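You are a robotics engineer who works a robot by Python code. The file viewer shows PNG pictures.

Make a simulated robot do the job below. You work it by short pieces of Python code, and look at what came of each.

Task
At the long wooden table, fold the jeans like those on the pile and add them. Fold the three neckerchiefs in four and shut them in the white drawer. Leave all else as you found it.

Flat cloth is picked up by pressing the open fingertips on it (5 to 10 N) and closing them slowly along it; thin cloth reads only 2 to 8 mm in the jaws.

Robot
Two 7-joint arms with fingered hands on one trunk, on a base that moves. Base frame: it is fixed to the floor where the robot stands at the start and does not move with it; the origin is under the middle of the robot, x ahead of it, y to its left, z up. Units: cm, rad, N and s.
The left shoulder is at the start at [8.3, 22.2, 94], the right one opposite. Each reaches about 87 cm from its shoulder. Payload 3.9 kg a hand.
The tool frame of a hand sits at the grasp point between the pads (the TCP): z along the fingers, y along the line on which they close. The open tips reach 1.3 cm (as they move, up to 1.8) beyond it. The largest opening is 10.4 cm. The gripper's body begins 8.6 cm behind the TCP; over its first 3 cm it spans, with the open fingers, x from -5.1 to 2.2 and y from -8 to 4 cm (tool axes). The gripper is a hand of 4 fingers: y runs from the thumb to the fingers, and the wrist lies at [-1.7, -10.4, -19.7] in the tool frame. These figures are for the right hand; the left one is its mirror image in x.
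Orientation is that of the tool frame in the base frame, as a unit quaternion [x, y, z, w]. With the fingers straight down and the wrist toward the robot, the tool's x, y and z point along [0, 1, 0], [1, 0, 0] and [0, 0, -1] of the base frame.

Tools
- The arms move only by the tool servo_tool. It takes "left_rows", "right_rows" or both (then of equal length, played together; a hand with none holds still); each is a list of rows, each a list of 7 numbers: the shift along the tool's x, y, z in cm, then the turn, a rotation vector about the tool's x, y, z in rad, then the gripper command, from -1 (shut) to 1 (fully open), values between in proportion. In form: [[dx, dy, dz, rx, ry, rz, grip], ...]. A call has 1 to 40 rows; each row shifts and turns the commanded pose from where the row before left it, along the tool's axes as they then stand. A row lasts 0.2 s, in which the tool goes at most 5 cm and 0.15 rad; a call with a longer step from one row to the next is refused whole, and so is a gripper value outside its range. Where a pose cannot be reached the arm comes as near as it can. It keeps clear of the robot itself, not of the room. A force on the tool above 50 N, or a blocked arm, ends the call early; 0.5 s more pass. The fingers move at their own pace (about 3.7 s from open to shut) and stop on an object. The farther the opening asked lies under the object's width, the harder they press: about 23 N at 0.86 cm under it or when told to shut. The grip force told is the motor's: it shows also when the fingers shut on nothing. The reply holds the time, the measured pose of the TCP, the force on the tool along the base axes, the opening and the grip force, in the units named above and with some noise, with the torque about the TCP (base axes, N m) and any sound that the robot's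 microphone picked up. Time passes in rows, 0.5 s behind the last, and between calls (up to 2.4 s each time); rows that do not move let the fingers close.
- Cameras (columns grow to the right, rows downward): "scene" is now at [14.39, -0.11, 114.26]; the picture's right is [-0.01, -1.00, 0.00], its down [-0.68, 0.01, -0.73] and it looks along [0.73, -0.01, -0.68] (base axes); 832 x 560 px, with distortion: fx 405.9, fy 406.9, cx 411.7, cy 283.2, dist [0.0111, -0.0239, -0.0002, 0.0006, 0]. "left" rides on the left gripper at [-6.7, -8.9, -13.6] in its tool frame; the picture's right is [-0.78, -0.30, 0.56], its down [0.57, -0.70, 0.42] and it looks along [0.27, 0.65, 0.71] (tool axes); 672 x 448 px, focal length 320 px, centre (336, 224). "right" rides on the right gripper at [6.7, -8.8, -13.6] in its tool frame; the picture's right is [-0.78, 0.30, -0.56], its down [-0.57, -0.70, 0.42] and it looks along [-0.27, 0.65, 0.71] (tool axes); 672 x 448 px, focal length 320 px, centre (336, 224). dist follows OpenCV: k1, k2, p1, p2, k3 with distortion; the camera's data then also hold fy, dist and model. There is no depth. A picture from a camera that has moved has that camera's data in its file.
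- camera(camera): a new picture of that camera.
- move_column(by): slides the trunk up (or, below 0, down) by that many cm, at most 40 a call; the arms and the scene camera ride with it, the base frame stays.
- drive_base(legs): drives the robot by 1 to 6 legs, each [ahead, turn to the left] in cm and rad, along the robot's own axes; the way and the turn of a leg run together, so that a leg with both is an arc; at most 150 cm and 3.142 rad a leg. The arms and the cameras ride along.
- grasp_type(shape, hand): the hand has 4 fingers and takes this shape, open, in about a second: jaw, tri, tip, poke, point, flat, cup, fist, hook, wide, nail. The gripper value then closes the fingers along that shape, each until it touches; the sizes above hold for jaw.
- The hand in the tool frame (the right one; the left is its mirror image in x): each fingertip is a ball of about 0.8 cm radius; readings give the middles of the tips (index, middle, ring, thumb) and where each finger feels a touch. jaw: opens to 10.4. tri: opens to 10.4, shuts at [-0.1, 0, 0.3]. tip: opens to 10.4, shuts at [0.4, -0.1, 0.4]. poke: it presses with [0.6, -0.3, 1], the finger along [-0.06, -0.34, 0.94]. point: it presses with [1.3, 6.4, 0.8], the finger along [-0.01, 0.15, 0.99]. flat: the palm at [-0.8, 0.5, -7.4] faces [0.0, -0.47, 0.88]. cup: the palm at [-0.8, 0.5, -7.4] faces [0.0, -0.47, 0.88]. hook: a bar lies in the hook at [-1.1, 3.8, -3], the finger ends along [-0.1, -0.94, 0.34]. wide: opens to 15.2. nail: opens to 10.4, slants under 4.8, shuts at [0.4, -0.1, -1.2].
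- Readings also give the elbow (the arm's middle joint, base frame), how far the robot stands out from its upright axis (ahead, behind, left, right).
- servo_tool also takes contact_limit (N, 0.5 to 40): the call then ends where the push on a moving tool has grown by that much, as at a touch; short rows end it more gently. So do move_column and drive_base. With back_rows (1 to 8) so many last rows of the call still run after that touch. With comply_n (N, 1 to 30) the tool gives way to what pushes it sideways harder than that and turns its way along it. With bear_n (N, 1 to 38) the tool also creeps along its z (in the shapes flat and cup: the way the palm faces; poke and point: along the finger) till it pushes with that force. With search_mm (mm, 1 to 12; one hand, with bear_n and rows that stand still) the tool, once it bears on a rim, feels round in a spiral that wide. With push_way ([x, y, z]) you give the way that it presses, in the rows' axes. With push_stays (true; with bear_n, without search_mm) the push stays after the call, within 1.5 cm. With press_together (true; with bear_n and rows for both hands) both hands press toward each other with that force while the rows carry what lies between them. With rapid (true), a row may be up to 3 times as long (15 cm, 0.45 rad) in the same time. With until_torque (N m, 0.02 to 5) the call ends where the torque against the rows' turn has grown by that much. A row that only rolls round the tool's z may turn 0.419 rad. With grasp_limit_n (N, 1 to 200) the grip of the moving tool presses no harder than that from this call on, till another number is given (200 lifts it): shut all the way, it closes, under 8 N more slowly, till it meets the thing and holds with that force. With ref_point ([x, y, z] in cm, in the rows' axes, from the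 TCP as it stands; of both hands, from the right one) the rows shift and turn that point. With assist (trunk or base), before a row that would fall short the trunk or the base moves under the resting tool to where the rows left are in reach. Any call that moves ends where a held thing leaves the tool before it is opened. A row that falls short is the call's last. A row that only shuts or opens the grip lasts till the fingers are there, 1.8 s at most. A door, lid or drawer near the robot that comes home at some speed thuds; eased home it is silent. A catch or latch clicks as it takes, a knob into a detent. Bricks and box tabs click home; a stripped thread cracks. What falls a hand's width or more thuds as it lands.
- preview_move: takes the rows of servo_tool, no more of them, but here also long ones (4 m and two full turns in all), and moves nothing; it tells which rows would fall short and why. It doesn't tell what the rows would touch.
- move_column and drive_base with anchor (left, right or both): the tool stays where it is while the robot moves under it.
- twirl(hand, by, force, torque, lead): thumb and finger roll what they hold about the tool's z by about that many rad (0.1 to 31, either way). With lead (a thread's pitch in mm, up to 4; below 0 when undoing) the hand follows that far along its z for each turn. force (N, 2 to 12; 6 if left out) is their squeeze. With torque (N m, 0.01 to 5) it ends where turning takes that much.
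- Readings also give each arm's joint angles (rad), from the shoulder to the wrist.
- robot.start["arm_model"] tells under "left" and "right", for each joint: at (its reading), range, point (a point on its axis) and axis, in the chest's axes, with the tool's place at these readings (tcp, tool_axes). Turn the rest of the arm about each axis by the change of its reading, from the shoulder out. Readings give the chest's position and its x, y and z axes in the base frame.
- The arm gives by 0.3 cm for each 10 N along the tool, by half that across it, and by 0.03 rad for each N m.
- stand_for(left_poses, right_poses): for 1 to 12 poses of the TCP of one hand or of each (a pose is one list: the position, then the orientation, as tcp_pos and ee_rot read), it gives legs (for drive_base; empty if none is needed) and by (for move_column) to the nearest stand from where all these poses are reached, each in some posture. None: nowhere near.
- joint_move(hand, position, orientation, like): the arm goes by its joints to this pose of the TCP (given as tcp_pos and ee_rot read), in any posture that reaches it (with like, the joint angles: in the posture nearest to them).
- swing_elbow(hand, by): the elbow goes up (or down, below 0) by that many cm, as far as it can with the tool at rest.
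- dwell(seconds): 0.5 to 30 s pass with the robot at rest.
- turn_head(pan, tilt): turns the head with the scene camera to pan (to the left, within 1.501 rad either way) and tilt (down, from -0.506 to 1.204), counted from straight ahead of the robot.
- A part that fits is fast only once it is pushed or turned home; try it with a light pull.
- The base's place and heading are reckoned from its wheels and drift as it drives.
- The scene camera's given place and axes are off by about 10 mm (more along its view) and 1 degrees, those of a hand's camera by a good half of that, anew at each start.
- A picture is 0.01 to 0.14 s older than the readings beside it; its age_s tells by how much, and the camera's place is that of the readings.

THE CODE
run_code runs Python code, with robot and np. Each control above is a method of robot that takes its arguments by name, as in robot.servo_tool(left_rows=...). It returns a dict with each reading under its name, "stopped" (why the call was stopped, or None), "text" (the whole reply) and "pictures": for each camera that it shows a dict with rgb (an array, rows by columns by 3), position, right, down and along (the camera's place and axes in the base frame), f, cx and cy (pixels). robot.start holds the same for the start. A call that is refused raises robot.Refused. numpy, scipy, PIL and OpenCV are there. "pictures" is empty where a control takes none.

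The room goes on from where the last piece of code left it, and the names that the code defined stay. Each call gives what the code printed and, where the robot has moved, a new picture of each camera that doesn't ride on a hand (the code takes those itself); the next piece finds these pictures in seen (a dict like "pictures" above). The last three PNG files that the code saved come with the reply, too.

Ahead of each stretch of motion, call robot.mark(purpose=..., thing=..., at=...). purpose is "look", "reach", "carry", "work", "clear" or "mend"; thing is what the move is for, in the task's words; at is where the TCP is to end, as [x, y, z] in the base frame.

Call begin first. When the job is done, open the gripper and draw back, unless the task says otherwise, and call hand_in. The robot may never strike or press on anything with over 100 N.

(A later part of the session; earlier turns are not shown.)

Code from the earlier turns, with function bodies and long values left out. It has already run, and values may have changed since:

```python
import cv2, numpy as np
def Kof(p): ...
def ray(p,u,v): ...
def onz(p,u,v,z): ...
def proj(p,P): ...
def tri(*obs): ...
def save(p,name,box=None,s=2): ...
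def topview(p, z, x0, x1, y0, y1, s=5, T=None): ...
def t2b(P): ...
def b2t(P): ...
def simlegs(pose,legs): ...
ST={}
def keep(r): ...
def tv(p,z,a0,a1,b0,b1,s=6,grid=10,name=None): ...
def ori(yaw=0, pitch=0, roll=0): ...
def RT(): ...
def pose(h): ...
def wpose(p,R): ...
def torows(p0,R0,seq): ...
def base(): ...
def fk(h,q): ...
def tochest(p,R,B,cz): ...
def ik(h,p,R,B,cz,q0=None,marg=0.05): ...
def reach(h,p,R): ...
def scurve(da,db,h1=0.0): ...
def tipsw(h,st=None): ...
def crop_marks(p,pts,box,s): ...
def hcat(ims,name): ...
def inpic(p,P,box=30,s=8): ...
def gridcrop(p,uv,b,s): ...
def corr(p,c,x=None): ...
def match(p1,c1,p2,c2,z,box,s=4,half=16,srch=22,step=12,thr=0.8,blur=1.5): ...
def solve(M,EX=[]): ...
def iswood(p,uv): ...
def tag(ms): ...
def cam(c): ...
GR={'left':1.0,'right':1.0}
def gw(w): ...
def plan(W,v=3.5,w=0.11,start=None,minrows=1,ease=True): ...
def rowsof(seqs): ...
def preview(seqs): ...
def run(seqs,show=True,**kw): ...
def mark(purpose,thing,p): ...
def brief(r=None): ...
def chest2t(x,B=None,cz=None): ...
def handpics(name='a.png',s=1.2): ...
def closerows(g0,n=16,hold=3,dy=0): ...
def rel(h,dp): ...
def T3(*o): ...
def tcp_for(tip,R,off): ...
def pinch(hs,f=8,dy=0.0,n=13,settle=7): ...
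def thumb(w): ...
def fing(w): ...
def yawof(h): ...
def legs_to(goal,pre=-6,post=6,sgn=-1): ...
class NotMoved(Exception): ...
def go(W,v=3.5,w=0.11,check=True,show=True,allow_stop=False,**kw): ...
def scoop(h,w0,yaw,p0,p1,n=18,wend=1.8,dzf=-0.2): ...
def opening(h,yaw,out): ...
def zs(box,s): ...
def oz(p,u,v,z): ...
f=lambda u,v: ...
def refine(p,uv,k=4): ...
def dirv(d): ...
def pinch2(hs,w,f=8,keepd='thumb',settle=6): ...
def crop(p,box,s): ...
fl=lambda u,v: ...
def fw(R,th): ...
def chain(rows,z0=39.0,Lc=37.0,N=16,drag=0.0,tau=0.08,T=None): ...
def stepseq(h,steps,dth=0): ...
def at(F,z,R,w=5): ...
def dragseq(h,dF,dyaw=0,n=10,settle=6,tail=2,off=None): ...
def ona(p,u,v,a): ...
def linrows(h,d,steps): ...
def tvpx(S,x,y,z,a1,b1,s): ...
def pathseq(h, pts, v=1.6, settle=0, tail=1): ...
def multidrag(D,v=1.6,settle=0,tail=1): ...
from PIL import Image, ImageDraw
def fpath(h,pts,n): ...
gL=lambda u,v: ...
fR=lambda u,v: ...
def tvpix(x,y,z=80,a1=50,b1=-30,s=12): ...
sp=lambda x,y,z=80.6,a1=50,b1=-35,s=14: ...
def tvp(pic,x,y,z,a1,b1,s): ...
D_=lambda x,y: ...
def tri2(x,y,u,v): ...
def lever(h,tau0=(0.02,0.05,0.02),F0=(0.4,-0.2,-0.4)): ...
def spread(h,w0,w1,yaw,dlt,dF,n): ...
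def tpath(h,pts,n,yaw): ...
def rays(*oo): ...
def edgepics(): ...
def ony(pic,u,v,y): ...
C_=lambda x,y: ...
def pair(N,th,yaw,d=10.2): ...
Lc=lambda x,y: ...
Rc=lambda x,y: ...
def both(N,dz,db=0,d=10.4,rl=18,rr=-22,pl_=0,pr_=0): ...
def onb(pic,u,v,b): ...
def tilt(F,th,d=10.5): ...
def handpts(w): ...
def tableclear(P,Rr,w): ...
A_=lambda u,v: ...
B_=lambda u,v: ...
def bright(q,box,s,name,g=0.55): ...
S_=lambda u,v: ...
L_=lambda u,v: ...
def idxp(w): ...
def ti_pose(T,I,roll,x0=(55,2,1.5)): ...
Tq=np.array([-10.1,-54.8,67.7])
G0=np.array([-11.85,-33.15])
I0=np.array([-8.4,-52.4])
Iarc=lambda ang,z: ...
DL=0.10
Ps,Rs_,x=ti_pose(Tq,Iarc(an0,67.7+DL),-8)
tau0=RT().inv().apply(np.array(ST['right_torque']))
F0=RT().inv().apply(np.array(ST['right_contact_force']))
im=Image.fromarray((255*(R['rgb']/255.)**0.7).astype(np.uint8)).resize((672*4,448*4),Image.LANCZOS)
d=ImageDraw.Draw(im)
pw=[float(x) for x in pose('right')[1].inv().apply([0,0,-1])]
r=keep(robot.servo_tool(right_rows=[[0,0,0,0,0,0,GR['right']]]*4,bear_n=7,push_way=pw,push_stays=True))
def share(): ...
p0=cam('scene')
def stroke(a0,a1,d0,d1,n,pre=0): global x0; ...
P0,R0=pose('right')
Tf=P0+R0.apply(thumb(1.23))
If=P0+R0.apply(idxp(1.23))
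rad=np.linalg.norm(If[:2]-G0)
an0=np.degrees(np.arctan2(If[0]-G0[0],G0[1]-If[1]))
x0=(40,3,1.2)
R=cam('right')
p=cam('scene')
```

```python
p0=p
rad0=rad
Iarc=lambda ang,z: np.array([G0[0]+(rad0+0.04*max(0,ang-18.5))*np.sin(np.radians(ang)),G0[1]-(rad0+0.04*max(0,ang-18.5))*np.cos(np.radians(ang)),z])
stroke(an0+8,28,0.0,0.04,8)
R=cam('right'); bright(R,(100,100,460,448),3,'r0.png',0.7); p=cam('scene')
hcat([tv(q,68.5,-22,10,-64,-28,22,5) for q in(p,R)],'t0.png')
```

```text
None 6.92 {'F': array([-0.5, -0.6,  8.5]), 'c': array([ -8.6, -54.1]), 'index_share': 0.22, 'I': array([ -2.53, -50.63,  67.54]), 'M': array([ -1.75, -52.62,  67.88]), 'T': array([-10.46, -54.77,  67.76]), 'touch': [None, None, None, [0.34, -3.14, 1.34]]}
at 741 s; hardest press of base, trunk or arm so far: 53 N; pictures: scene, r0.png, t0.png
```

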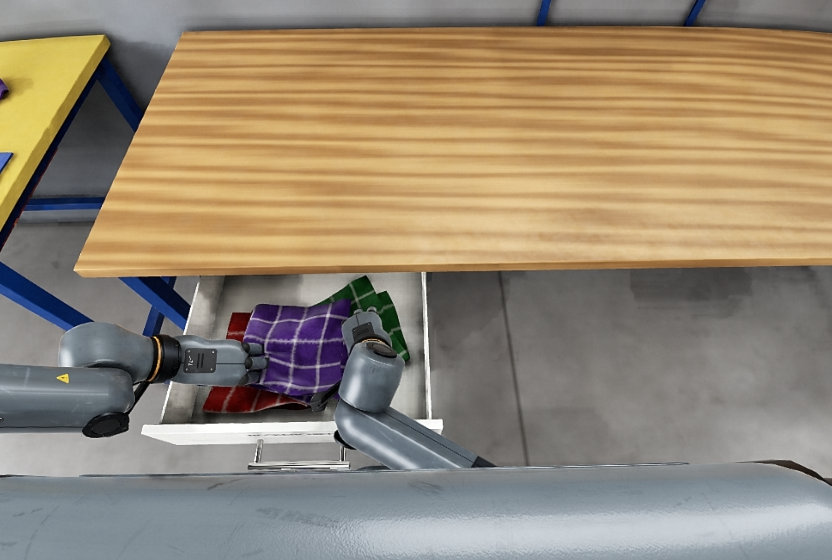

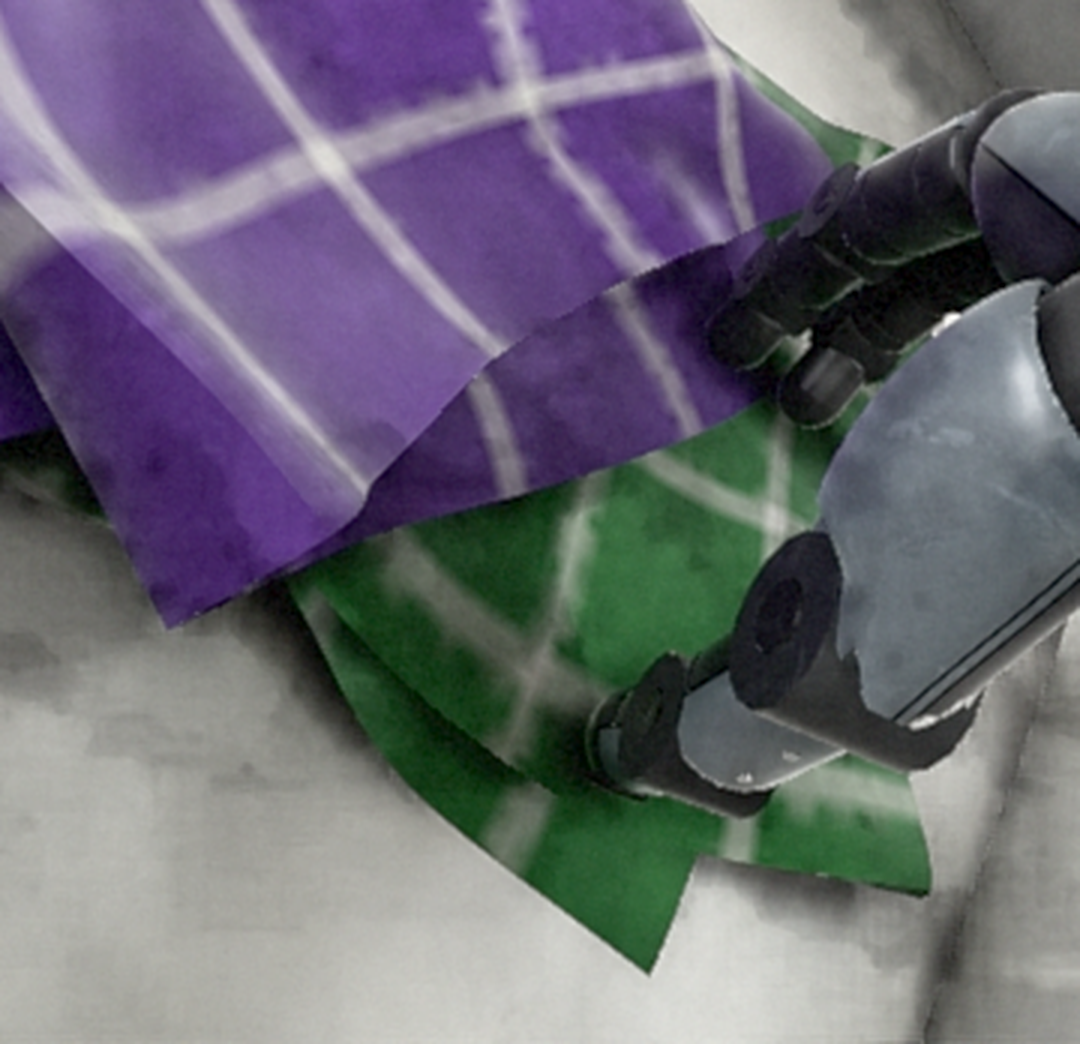

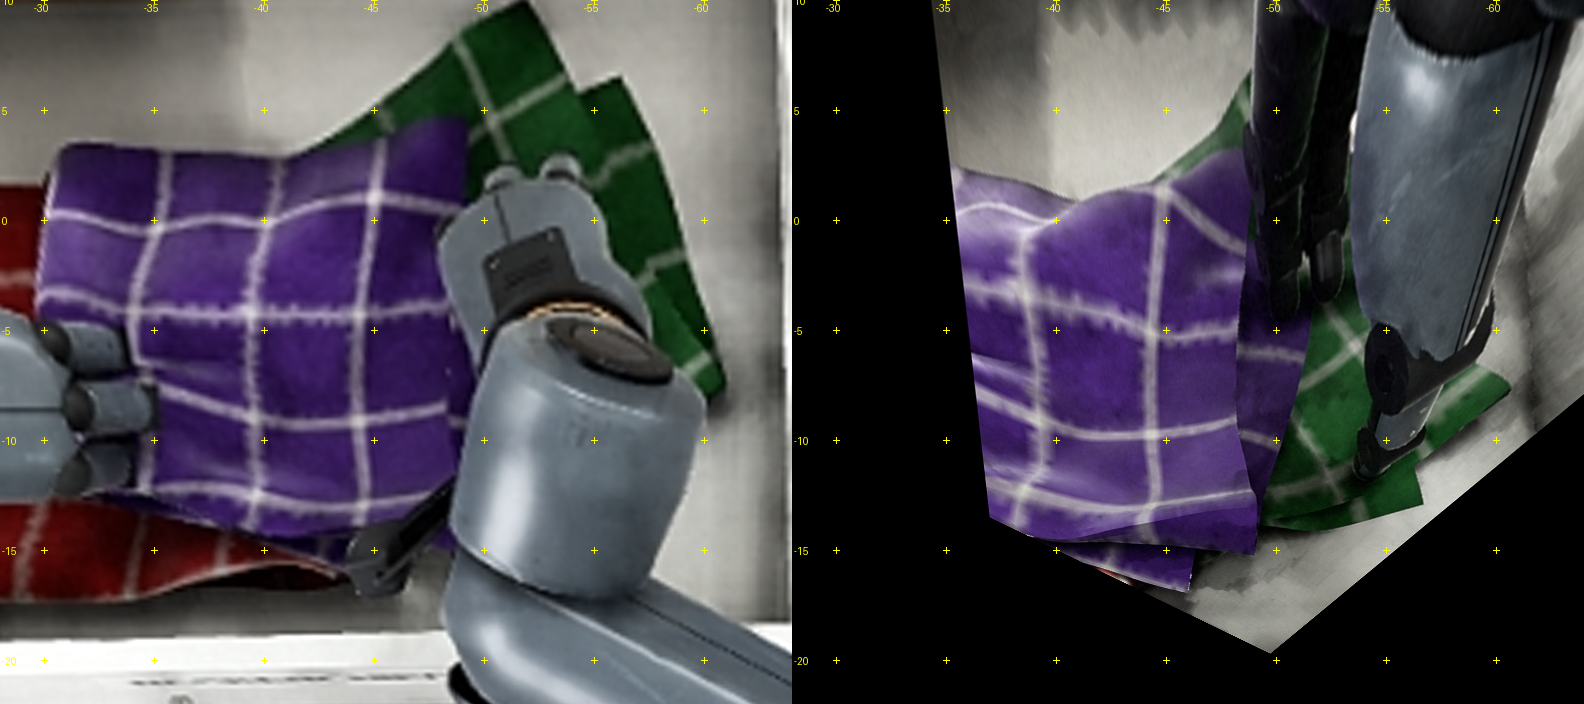

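```python
Tq=np.array([-3.4,-50.6,67.75]); Ia=np.array([-9.2,-46.7,68.1]); Ib=np.array([-13.0,-46.5,68.15])
Ps,Rs_,x=ti_pose(Tq,Ia,-8,(140,3,6)); Pe,Re,xe=ti_pose(Tq,Ib,-8,(150,3,9)); print(x,xe)
for P_,R_,w in((Ps,Rs_,x[2]),(Pe,Re,xe[2])): print(P_.round(1),'cam',(P_+R_.apply([6.7,-8.8,-13.6])).round(1),'wrist',(P_+R_.apply([-1.7,-10.4,-19.7])).round(1),'palm corner',(P_+R_.apply([-5.1,w/2+3,-7])).round(1),tableclear(P_,R_,w))
P0,R0=pose('right')
W={'right':[(P0+[0,0,3.5],R0,None),((-6.3,-51.5,75),ori(70,2,-8),gw(6)),((-6.5,-49.5,75.5),ori(120,3,-8),gw(x[2])),(Ps+[0,0,6],Rs_,gw(x[2]))]}
print(preview(plan({'right':W['right']+[(Ps,Rs_,None),(Pe,Re,None)]},2,0.12)))
mark('reach','purple neckerchief',Ps)
r=go(W,1.6,0.12)
R=cam('right'); bright(R,(0,0,672,448),2,'r0.png',0.7); p=cam('scene'); L=cam('left'); save(L,'l0.png',None,1.6)
```

```text
[138.32   4.15   5.32] [150.77   3.09   8.78]
[ -6.  -48.3  68.3] cam [ -4.5 -61.1  80.1] wrist [  2.1 -56.9  87.2] palm corner [ -7.1 -41.9  76.3] (np.float64(2.6), array([  2.6, -52.7,  81.1]))
[ -8.  -48.1  68.3] cam [ -3.9 -60.1  80.3] wrist [  1.5 -54.6  87.5] palm corner [-12.1 -41.1  76.3] (np.float64(3.8), array([  1.7, -52.8,  82. ]))
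every row is in reach
t 745.4 stopped None base [-44.06 -60.48   0.03] cz 121.19
  left [-11.84 -33.12  73.3 ] F [-0.6 -0.5  0.2] w 0.85 gf 22.5 elb [-29. -10. 123.] q [ 0.91  1.59 -2.06  2.19  0.93  0.11 -0.71]
  right [ -6.02 -48.45  73.84] F [ 0.2  0.  -0.7] w 5.28 gf 0.0 elb [-11. -87. 106.] q [ 0.94  0.41 -1.41  1.55  1.68 -0.92 -1.37]
  > right joints allow a turn about the tool's z of: [2.443, -2.618]
  > hardest press of base, trunk or arm so far: 53 N
  > stops so far: 2
at 745 s; hardest press of base, trunk or arm so far: 53 N; pictures: scene, r0.png, l0.png
```

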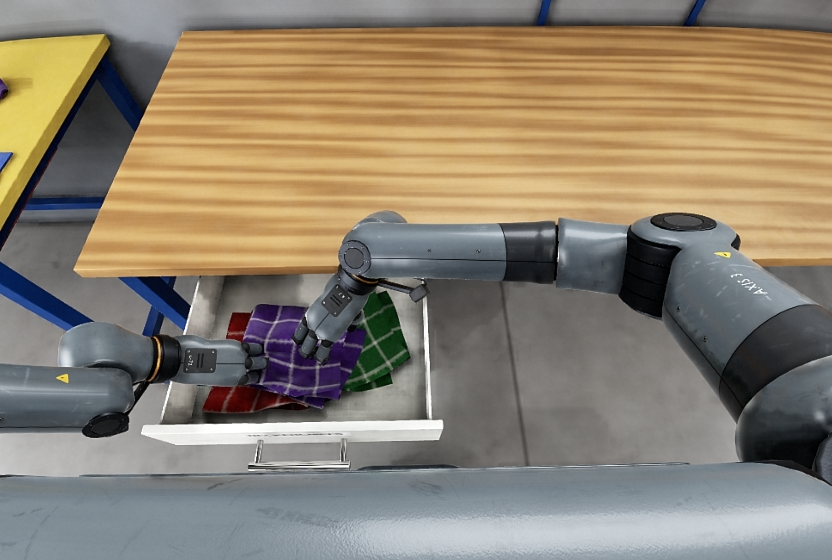

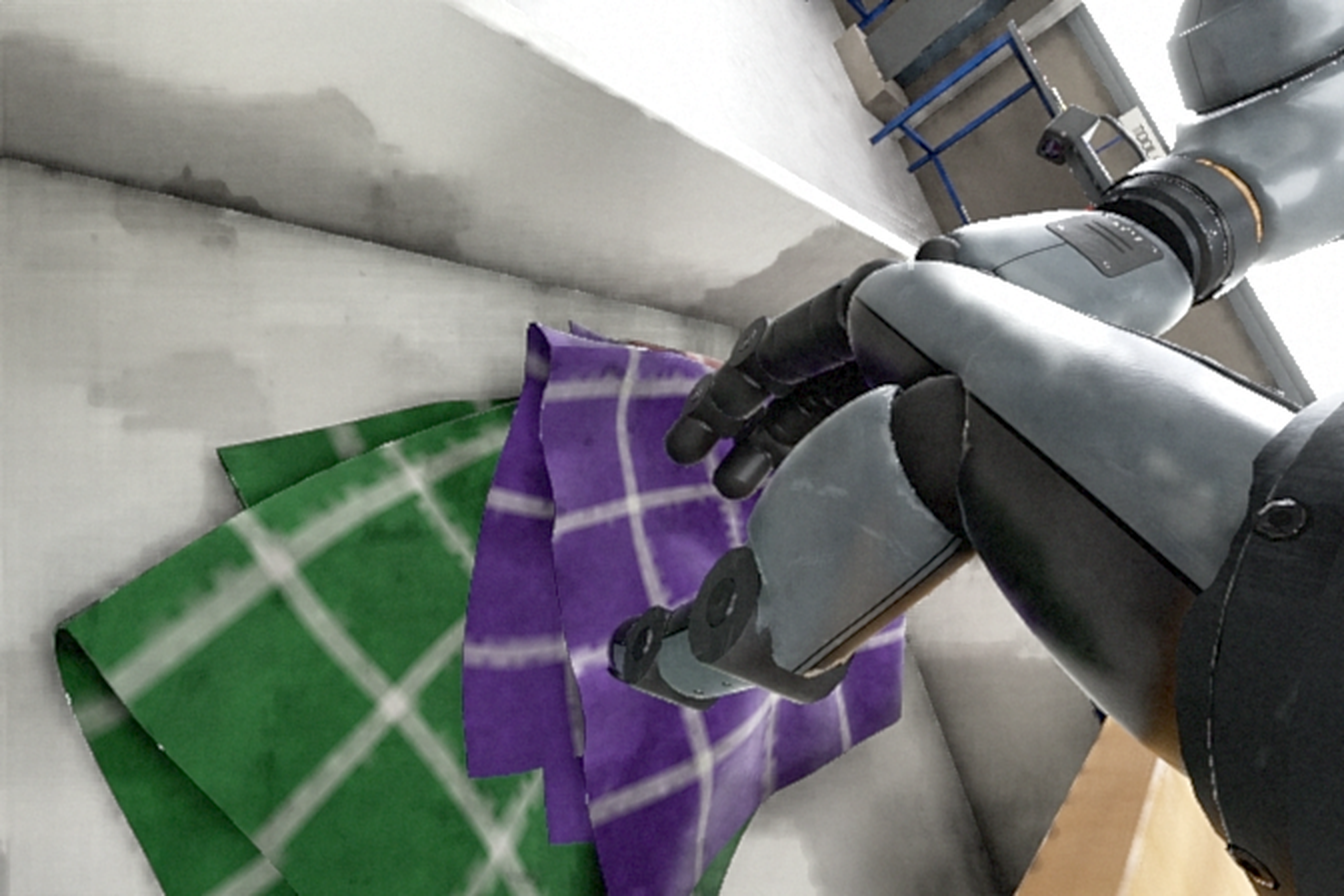

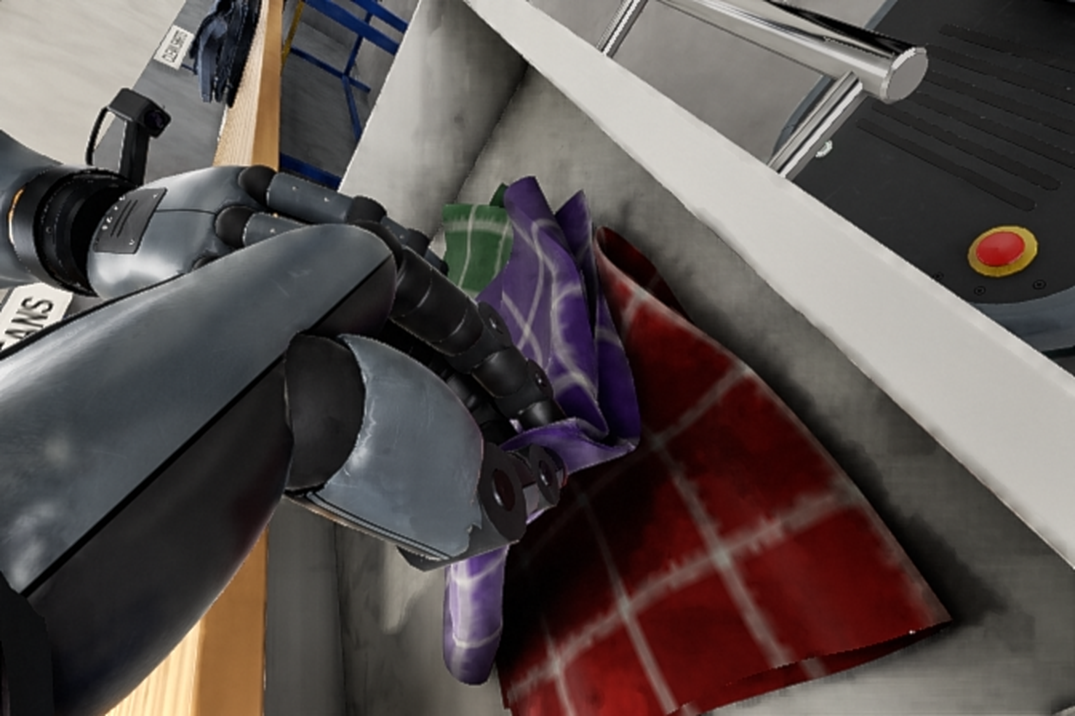

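```python
R_=lambda u,v:(R,u/2,v/2)
for n,q,z in[('L2 corner',(468,777),67.6),('L2 l3 edge',(465,655),67.6),('L3 corner',(548,843),67.6),('L1 l4 end',(590,812),68),('L1 l3 end',(572,665),68.4),('L1 l2 end',(553,525),69),('L1 centre end',(543,395),70.5),('crease',(533,325),70.5)]: print(n,oz(*R_(*q),z).round(1))
im=Image.fromarray((255*(R['rgb']/255.)**0.7).astype(np.uint8)).resize((672*3,448*3),Image.LANCZOS); d=ImageDraw.Draw(im)
for q,c in((Tq-[0,0,0.3],'yellow'),(Ia+[0,0,0.9],'cyan'),(Ib+[0,0,2],'red')):
    u,v=proj(R,t2b(np.array(q,float)))[0]*3; d.ellipse([u-8,v-8,u+8,v+8],outline=c,width=2)
im.crop((550,400,1450,1344)).save('r1.png')
```

```text
L2 corner [ -1.8 -53.   67.6]
L2 l3 edge [ -5.  -52.4  67.6]
L3 corner [  0.7 -50.9  67.6]
L1 l4 end [  0.4 -49.6  68. ]
L1 l3 end [ -3.9 -49.3  68.4]
L1 l2 end [ -8.4 -49.3  69. ]
L1 centre end [-12.4 -49.6  70.5]
crease [-15.2 -49.3  70.5]
at 745 s; hardest press of base, trunk or arm so far: 53 N; pictures: r1.png
```

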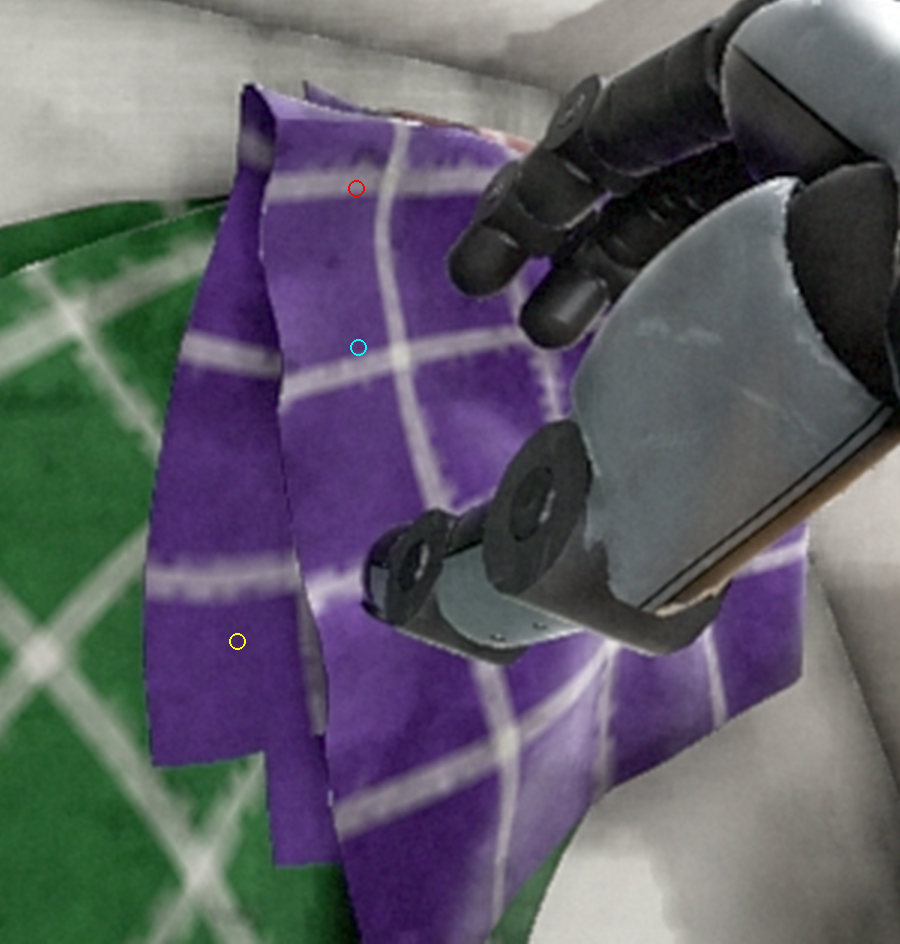

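```python
p0=cam('scene')
Tq=np.array([-3.6,-51.2,67.75]); Ia=np.array([-9.0,-47.2,67.95]); Ib=np.array([-12.7,-47.0,68.0])
Ps,Rs_,x=ti_pose(Tq,Ia,-8,(140,3,6))
r=go({'right':[(Ps+[0,0,1.6],Rs_,gw(x[2]))]},1.2,0.06,show=False,contact_limit=4); print(r['stopped'])
if r['stopped']: raise NotMoved('early touch')
tau0=RT().inv().apply(np.array(ST['right_torque'])); F0=RT().inv().apply(np.array(ST['right_contact_force']))
r=go({'right':[(Ps+[0,0,-0.5],Rs_,None)]},0.5,0.06,contact_limit=3,show=False); print(r['stopped'],share())
P0,R0=pose('right'); T0=P0+R0.apply(thumb(x[2])); print(T0)
if T0[2]>68.3: raise NotMoved('stopped high')
s=[(P0,R0,GR['right'])]*3; x0=x
for t in np.linspace(0,1,10)[1:]:
    P_,R_,x0=ti_pose(T0,Ia+(Ib-Ia)*t+(T0-Tq),-8,x0); s.append((P_,R_,gw(x0[2]-0.25*t)))
s+=[s[-1]]*2
mark('mend','purple neckerchief',s[-1][0])
r=run({'right':s},bear_n=6,push_way=[float(v) for v in R0.inv().apply([0,0,-1])],push_stays=True); print(share())
R=cam('right'); bright(R,(100,80,560,448),2.6,'r0.png',0.7); p=cam('scene')
hcat([tv(q,68.5,-22,10,-64,-28,22,5) for q in(p0,p)],'t0.png')
```

```text
None
stopped in row 6 (right hand): the force on the tool changed by as much as was asked; the commanded pose now lies on the row's line, as far along as the tool got {'F': array([-0.2, -0.2,  1.8]), 'c': array([ -3.8, -49.2]), 'index_share': 0.19, 'I': array([ -9.15, -47.14,  68.04]), 'M': array([ -7.66, -45.75,  68.33]), 'T': array([ -3.62, -51.18,  67.97]), 'touch': [None, None, None, [0.34, -3.14, 1.34]]}
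[ -3.64 -51.18  67.96]
t 752.4 stopped None base [-44.06 -60.48   0.03] cz 121.2
  left [-11.88 -33.18  73.33] F [-0.9 -0.9  0.4] w 0.85 gf 23.5 elb [-29. -10. 123.] q [ 0.91  1.59 -2.06  2.19  0.93  0.11 -0.71]
  right [ -7.86 -48.63  68.31] F [ 1.3 -0.6  8.4] w 7.5 gf 4.1 elb [-12. -84. 104.] q [ 0.89  0.27 -1.45  1.35  1.68 -1.01 -1.62]
  > left_mean force: [-0.46, -1.11, 0.29]
  > right_mean force: [1.42, 0.31, 6.63]
  > right_still pressing with: 6
  > right joints allow a turn about the tool's z of: [2.269, -2.443]
  > hardest press of base, trunk or arm so far: 53 N
  > stops so far: 2
{'F': array([ 0.8, -0.6,  9.1]), 'c': array([ -5.7, -49.5]), 'index_share': 0.22, 'I': array([-12.13, -47.22,  67.93]), 'M': array([-11.06, -45.34,  68.19]), 'T': array([ -4.17, -50.65,  67.8 ]), 'touch': [None, None, None, [0.34, -3.14, 1.34]]}
at 753 s; hardest press of base, trunk or arm so far: 53 N; pictures: scene, r0.png, t0.png
```

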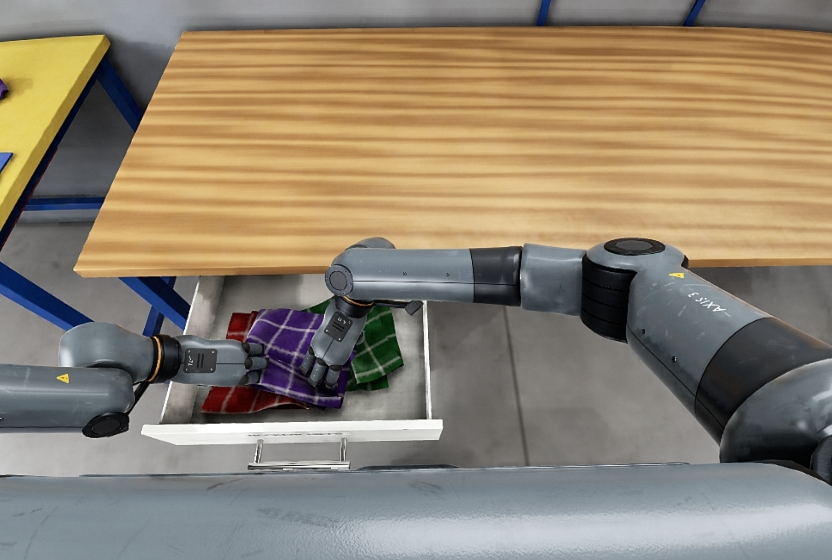

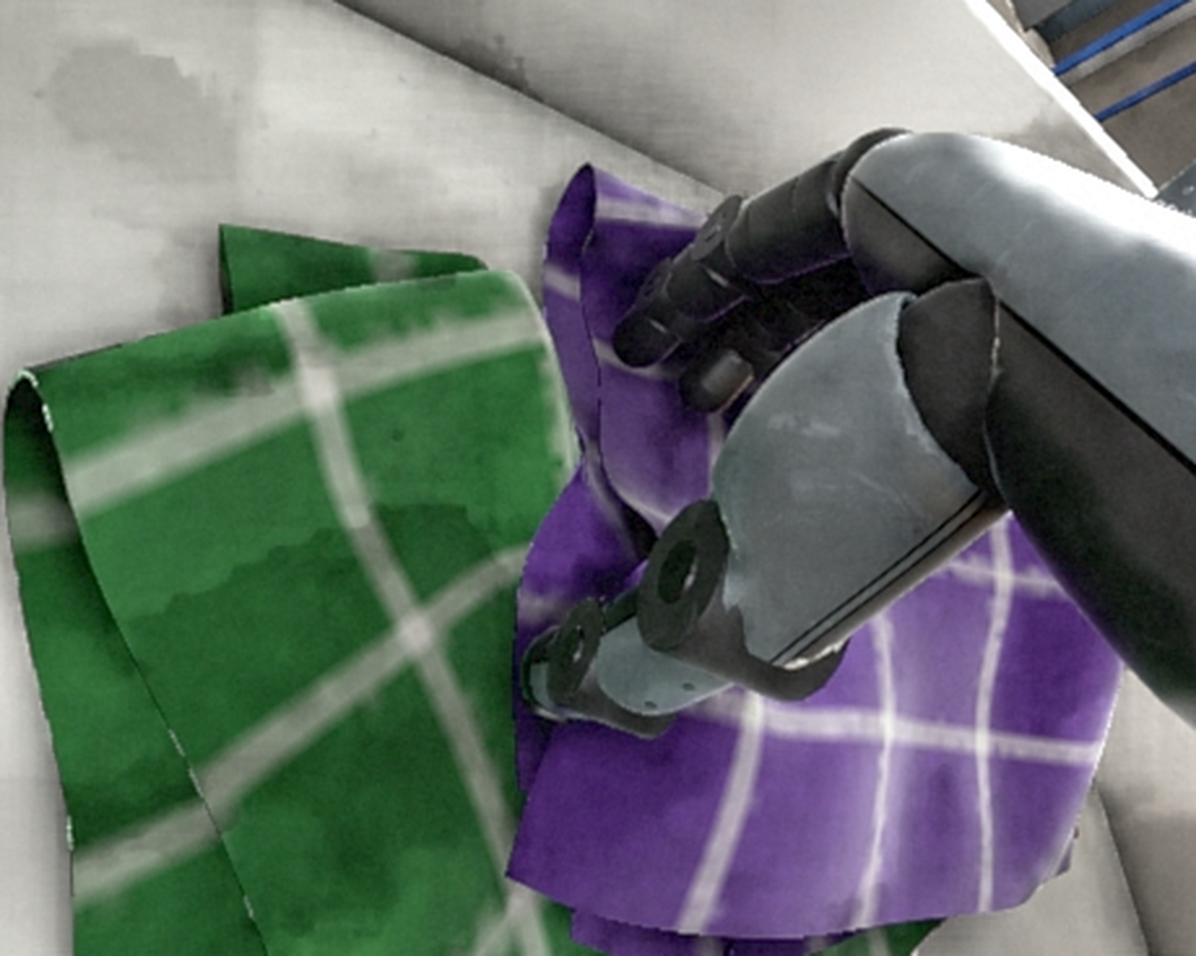

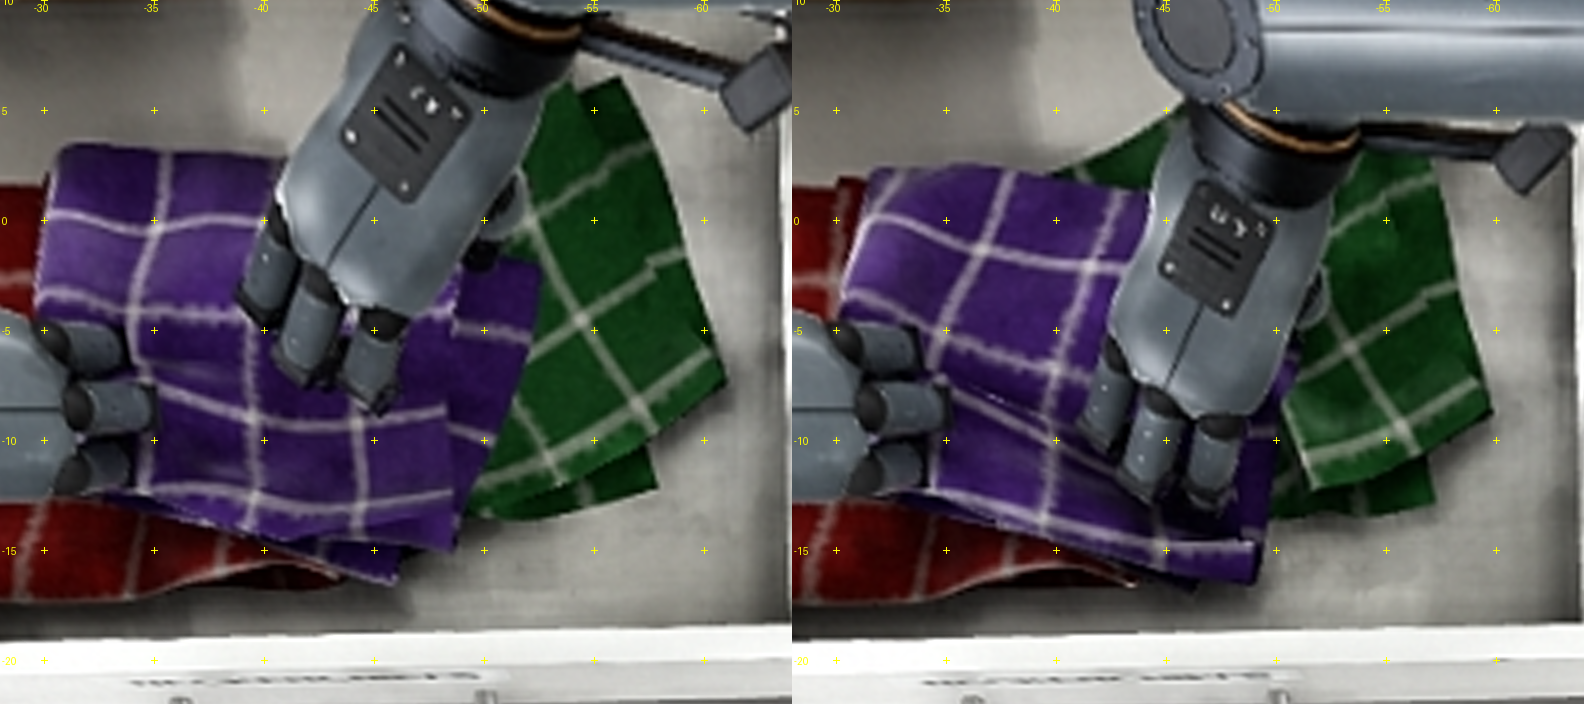

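```python
P0,R0=pose('right'); Pl,Rl=pose('left')
Wr={'right':[(P0+[0,0,4],R0,None),(P0+[-1,-3,12],ori(135,2,-8),None),((-12,-68,88),ori(85,0,-8),gw(7.5)),((-12,-80,92),ori(50,0,0),gw(8))]}
mark('clear','purple neckerchief',(-12,-80,92))
r=go(Wr,2.6,0.11,show=False); print(r['stopped'])
p=cam('scene'); tv(p,68.5,-22,12,-64,-22,22,5,'t0.png')
Pd=Pl+[0,0.6,-1.6]
print(preview(plan({'left':[(Pd,Rl,None),(Pd+[0,0,9],Rl,gw(4))]},1,0.06)))
```

```text
Traceback (most recent call last):
  File "code261", line 4, in <module>
    r=go(Wr,2.6,0.11,show=False); print(r['stopped'])
  File "code69", line 8, in go
    if 'fall short' in t: raise NotMoved(t)
                          ^^^^^^^^^^^^^^^^^
NotMoved: right hand would fall short: row 14, 15, 16, 17, 18, 19, 20 (row 14: the arm would meet the robot's body; short by 1.7 cm and 0.087 rad; another posture of the arm reaches the last pose; with assist the robot looks for a place from which the rows are in reach)
at 753 s; hardest press of base, trunk or arm so far: 53 N; pictures: scene
```

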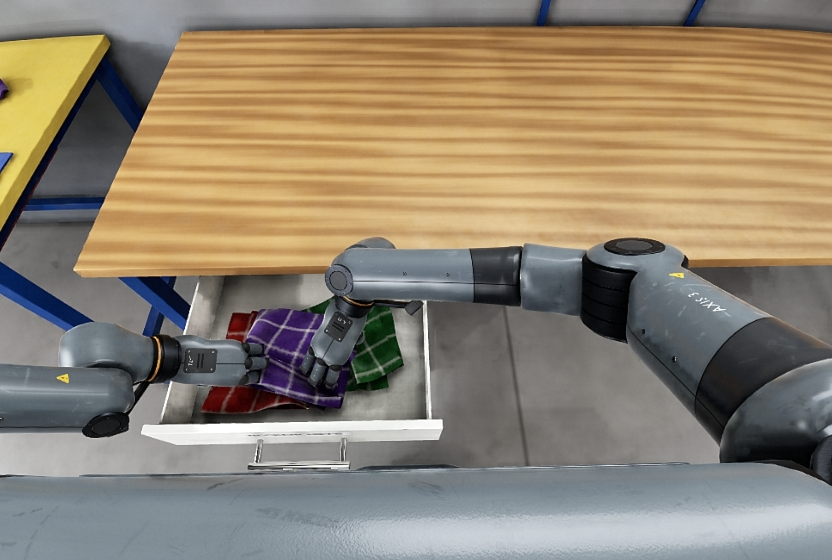

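```python
Wr={'right':[(P0+[0,0,4],R0,None),(P0+[0,-4,10.5],ori(130,2,-6),None),((-6,-62,83),ori(100,0,-4),gw(7.5))]}
mark('clear','purple neckerchief',(-6,-62,83))
r=go(Wr,2.4,0.11)
p=cam('scene'); R=cam('right'); tv(p,68.5,-22,12,-64,-22,22,5,'t0.png'); bright(R,(0,0,672,448),2,'r0.png',0.8)
Pd=Pl+[0,0.6,-1.6]
print(preview(plan({'left':[(Pd,Rl,None),(Pd+[0,0,9],Rl,gw(4))]},1,0.06)))
```

```text
t 753.6 stopped stopped in row 3 (right hand): the held thing left the tool; the commanded pose is now the measured one base [-44.06 -60.48   0.03] cz 121.18
  left [-11.85 -33.17  73.32] F [-0.8 -0.5  0.2] w 0.85 gf 22.9 elb [-29. -10. 123.] q [ 0.91  1.59 -2.07  2.19  0.93  0.11 -0.71]
  right [ -7.92 -48.92  73.24] F [ 0.4 -0.1 -0.6] w 8.3 gf 0.0 elb [-11. -87. 106.] q [ 0.93  0.39 -1.41  1.56  1.65 -1.01 -1.44]
  > right joints allow a turn about the tool's z of: [2.443, -2.618]
  > hardest press of base, trunk or arm so far: 53 N
  > stops so far: 2
  > stopped in row 3 (right hand): the held thing left the tool; the commanded pose is now the measured one
Traceback (most recent call last):
  File "code262", line 3, in <module>
    r=go(Wr,2.4,0.11)
  File "code69", line 10, in go
    if r['stopped'] and not (allow_stop or 'contact_limit' in kw): raise NotMoved('STOPPED: '+str(r['stopped']))
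                                                                   ^^^^^^^^^^^^^^^^^^^^^^^^^^^^^^^^^^^^^^^^^^^^^
NotMoved: STOPPED: stopped in row 3 (right hand): the held thing left the tool; the commanded pose is now the measured one
at 754 s; hardest press of base, trunk or arm so far: 53 N; pictures: scene
```

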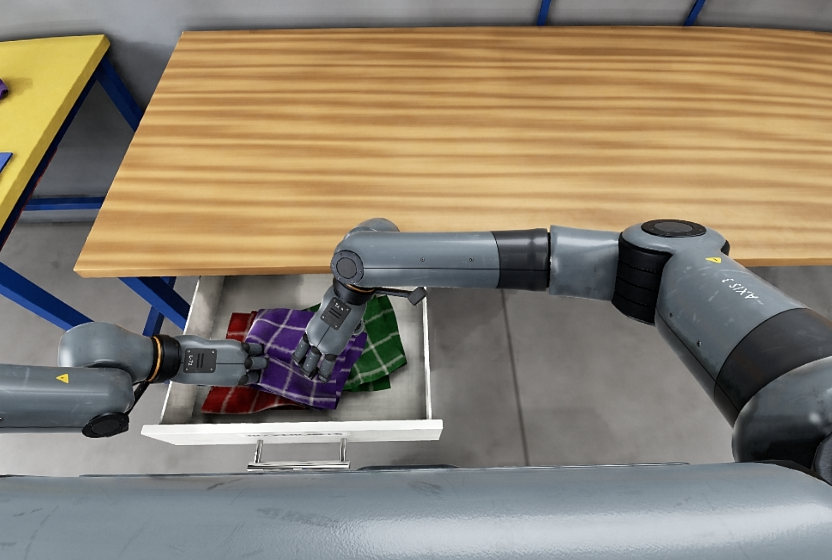

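```python
GR['right']=gw(8.3)
r=go({'right':[(P0+[0,-4,10.5],ori(130,2,-6),None),((-6,-62,83),ori(100,0,-4),None)]},2.4,0.11)
p=cam('scene'); R=cam('right'); tv(p,68.5,-22,12,-64,-22,22,5,'t0.png'); bright(R,(0,0,672,448),2,'r0.png',0.8)
Pd=Pl+[0,0.6,-1.6]
print(preview(plan({'left':[(Pd,Rl,None),(Pd+[0,0,9],Rl,gw(4))]},1,0.06)))
```

```text
t 755.7 stopped None base [-44.06 -60.48   0.03] cz 121.18
  left [-11.85 -33.17  73.31] F [-0.7 -0.7  0.1] w 0.85 gf 22.8 elb [-29. -10. 123.] q [ 0.91  1.59 -2.07  2.19  0.93  0.11 -0.71]
  right [ -6.02 -62.02  83.04] F [ 0.3 -0.  -0.7] w 8.45 gf 0.1 elb [ -18. -104.  112.] q [ 0.79  1.05 -1.31  2.25  1.21 -0.75 -0.45]
  > right joints allow a turn about the tool's z of: [2.793, -3.84]
  > hardest press of base, trunk or arm so far: 53 N
  > stops so far: 2
every row is in reach
at 756 s; hardest press of base, trunk or arm so far: 53 N; pictures: scene, t0.png, r0.png
```

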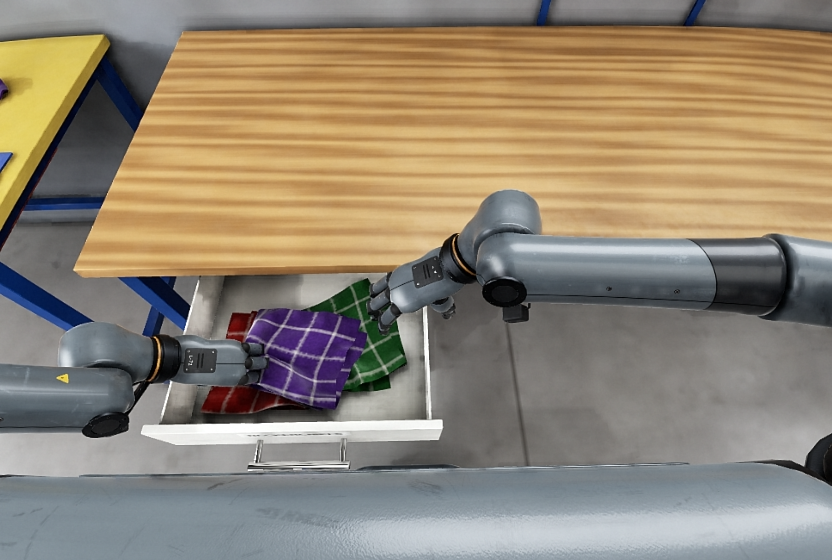

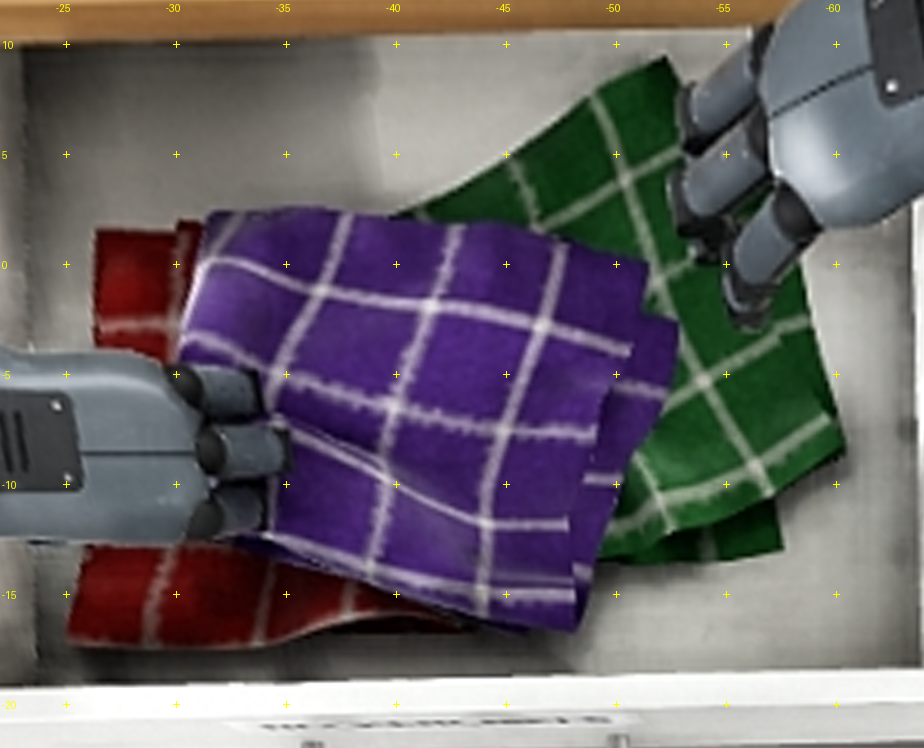

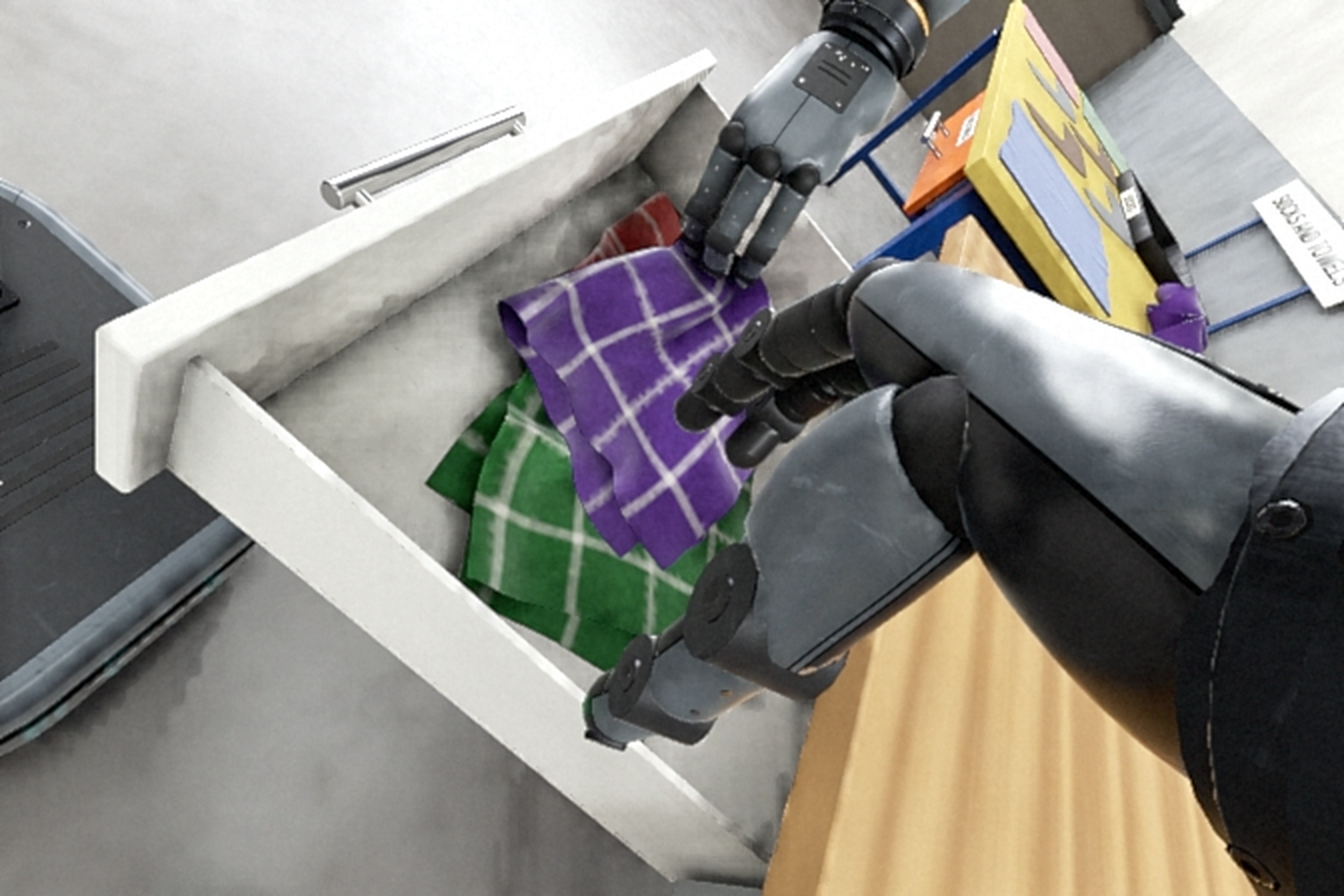

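```python
Pl,Rl=pose('left'); Pd=Pl+[0,0.7,-1.5]
mark('carry','purple neckerchief',Pd)
r=go({'left':[(Pd,Rl,None)]},0.7,0.06,show=False,contact_limit=4); print(r['stopped'])
Pd,_=pose('left')
mark('clear','purple neckerchief',Pd+[0,0,10])
n=5; s=[(Pd+[0,0.5*i/n,0],Rl,gw(4.2*i/n)) for i in range(1,n+1)]; s+=[s[-1]]*2
r=run({'left':s},show=False); print(r['stopped'],r['left_gripper_width'])
r=go({'left':[(Pd+[0,0.5,4],Rl,None),(Pd+[-1,2,10],ori(-80,0,16),None)]},1.8,0.08,allow_stop=True)
p=cam('scene'); R=cam('right'); L=cam('left'); tv(p,68.5,-22,12,-64,-22,22,5,'t0.png'); bright(R,(150,50,500,400),3,'r0.png',0.8); bright(L,(0,0,672,448),2,'l0.png',0.8)
```

```text
None
None 4.05
t 760.3 stopped None base [-44.06 -60.48   0.03] cz 121.16
  left [-12.9  -30.44  81.8 ] F [-0.9  0.3  0.1] w 4.08 gf 0.2 elb [-37. -10. 129.] q [ 1.38  1.92 -2.53  2.3   0.12  0.18  0.14]
  right [ -6.01 -61.97  83.05] F [ 0.5  0.1 -0.8] w 8.45 gf 0.0 elb [ -17. -104.  112.] q [ 0.79  1.04 -1.31  2.25  1.21 -0.75 -0.46]
  > left joints allow a turn about the tool's z of: [0.0, 0.0]
  > hardest press of base, trunk or arm so far: 53 N
  > stops so far: 2
at 760 s; hardest press of base, trunk or arm so far: 53 N; pictures: scene, t0.png, r0.png, l0.png
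```

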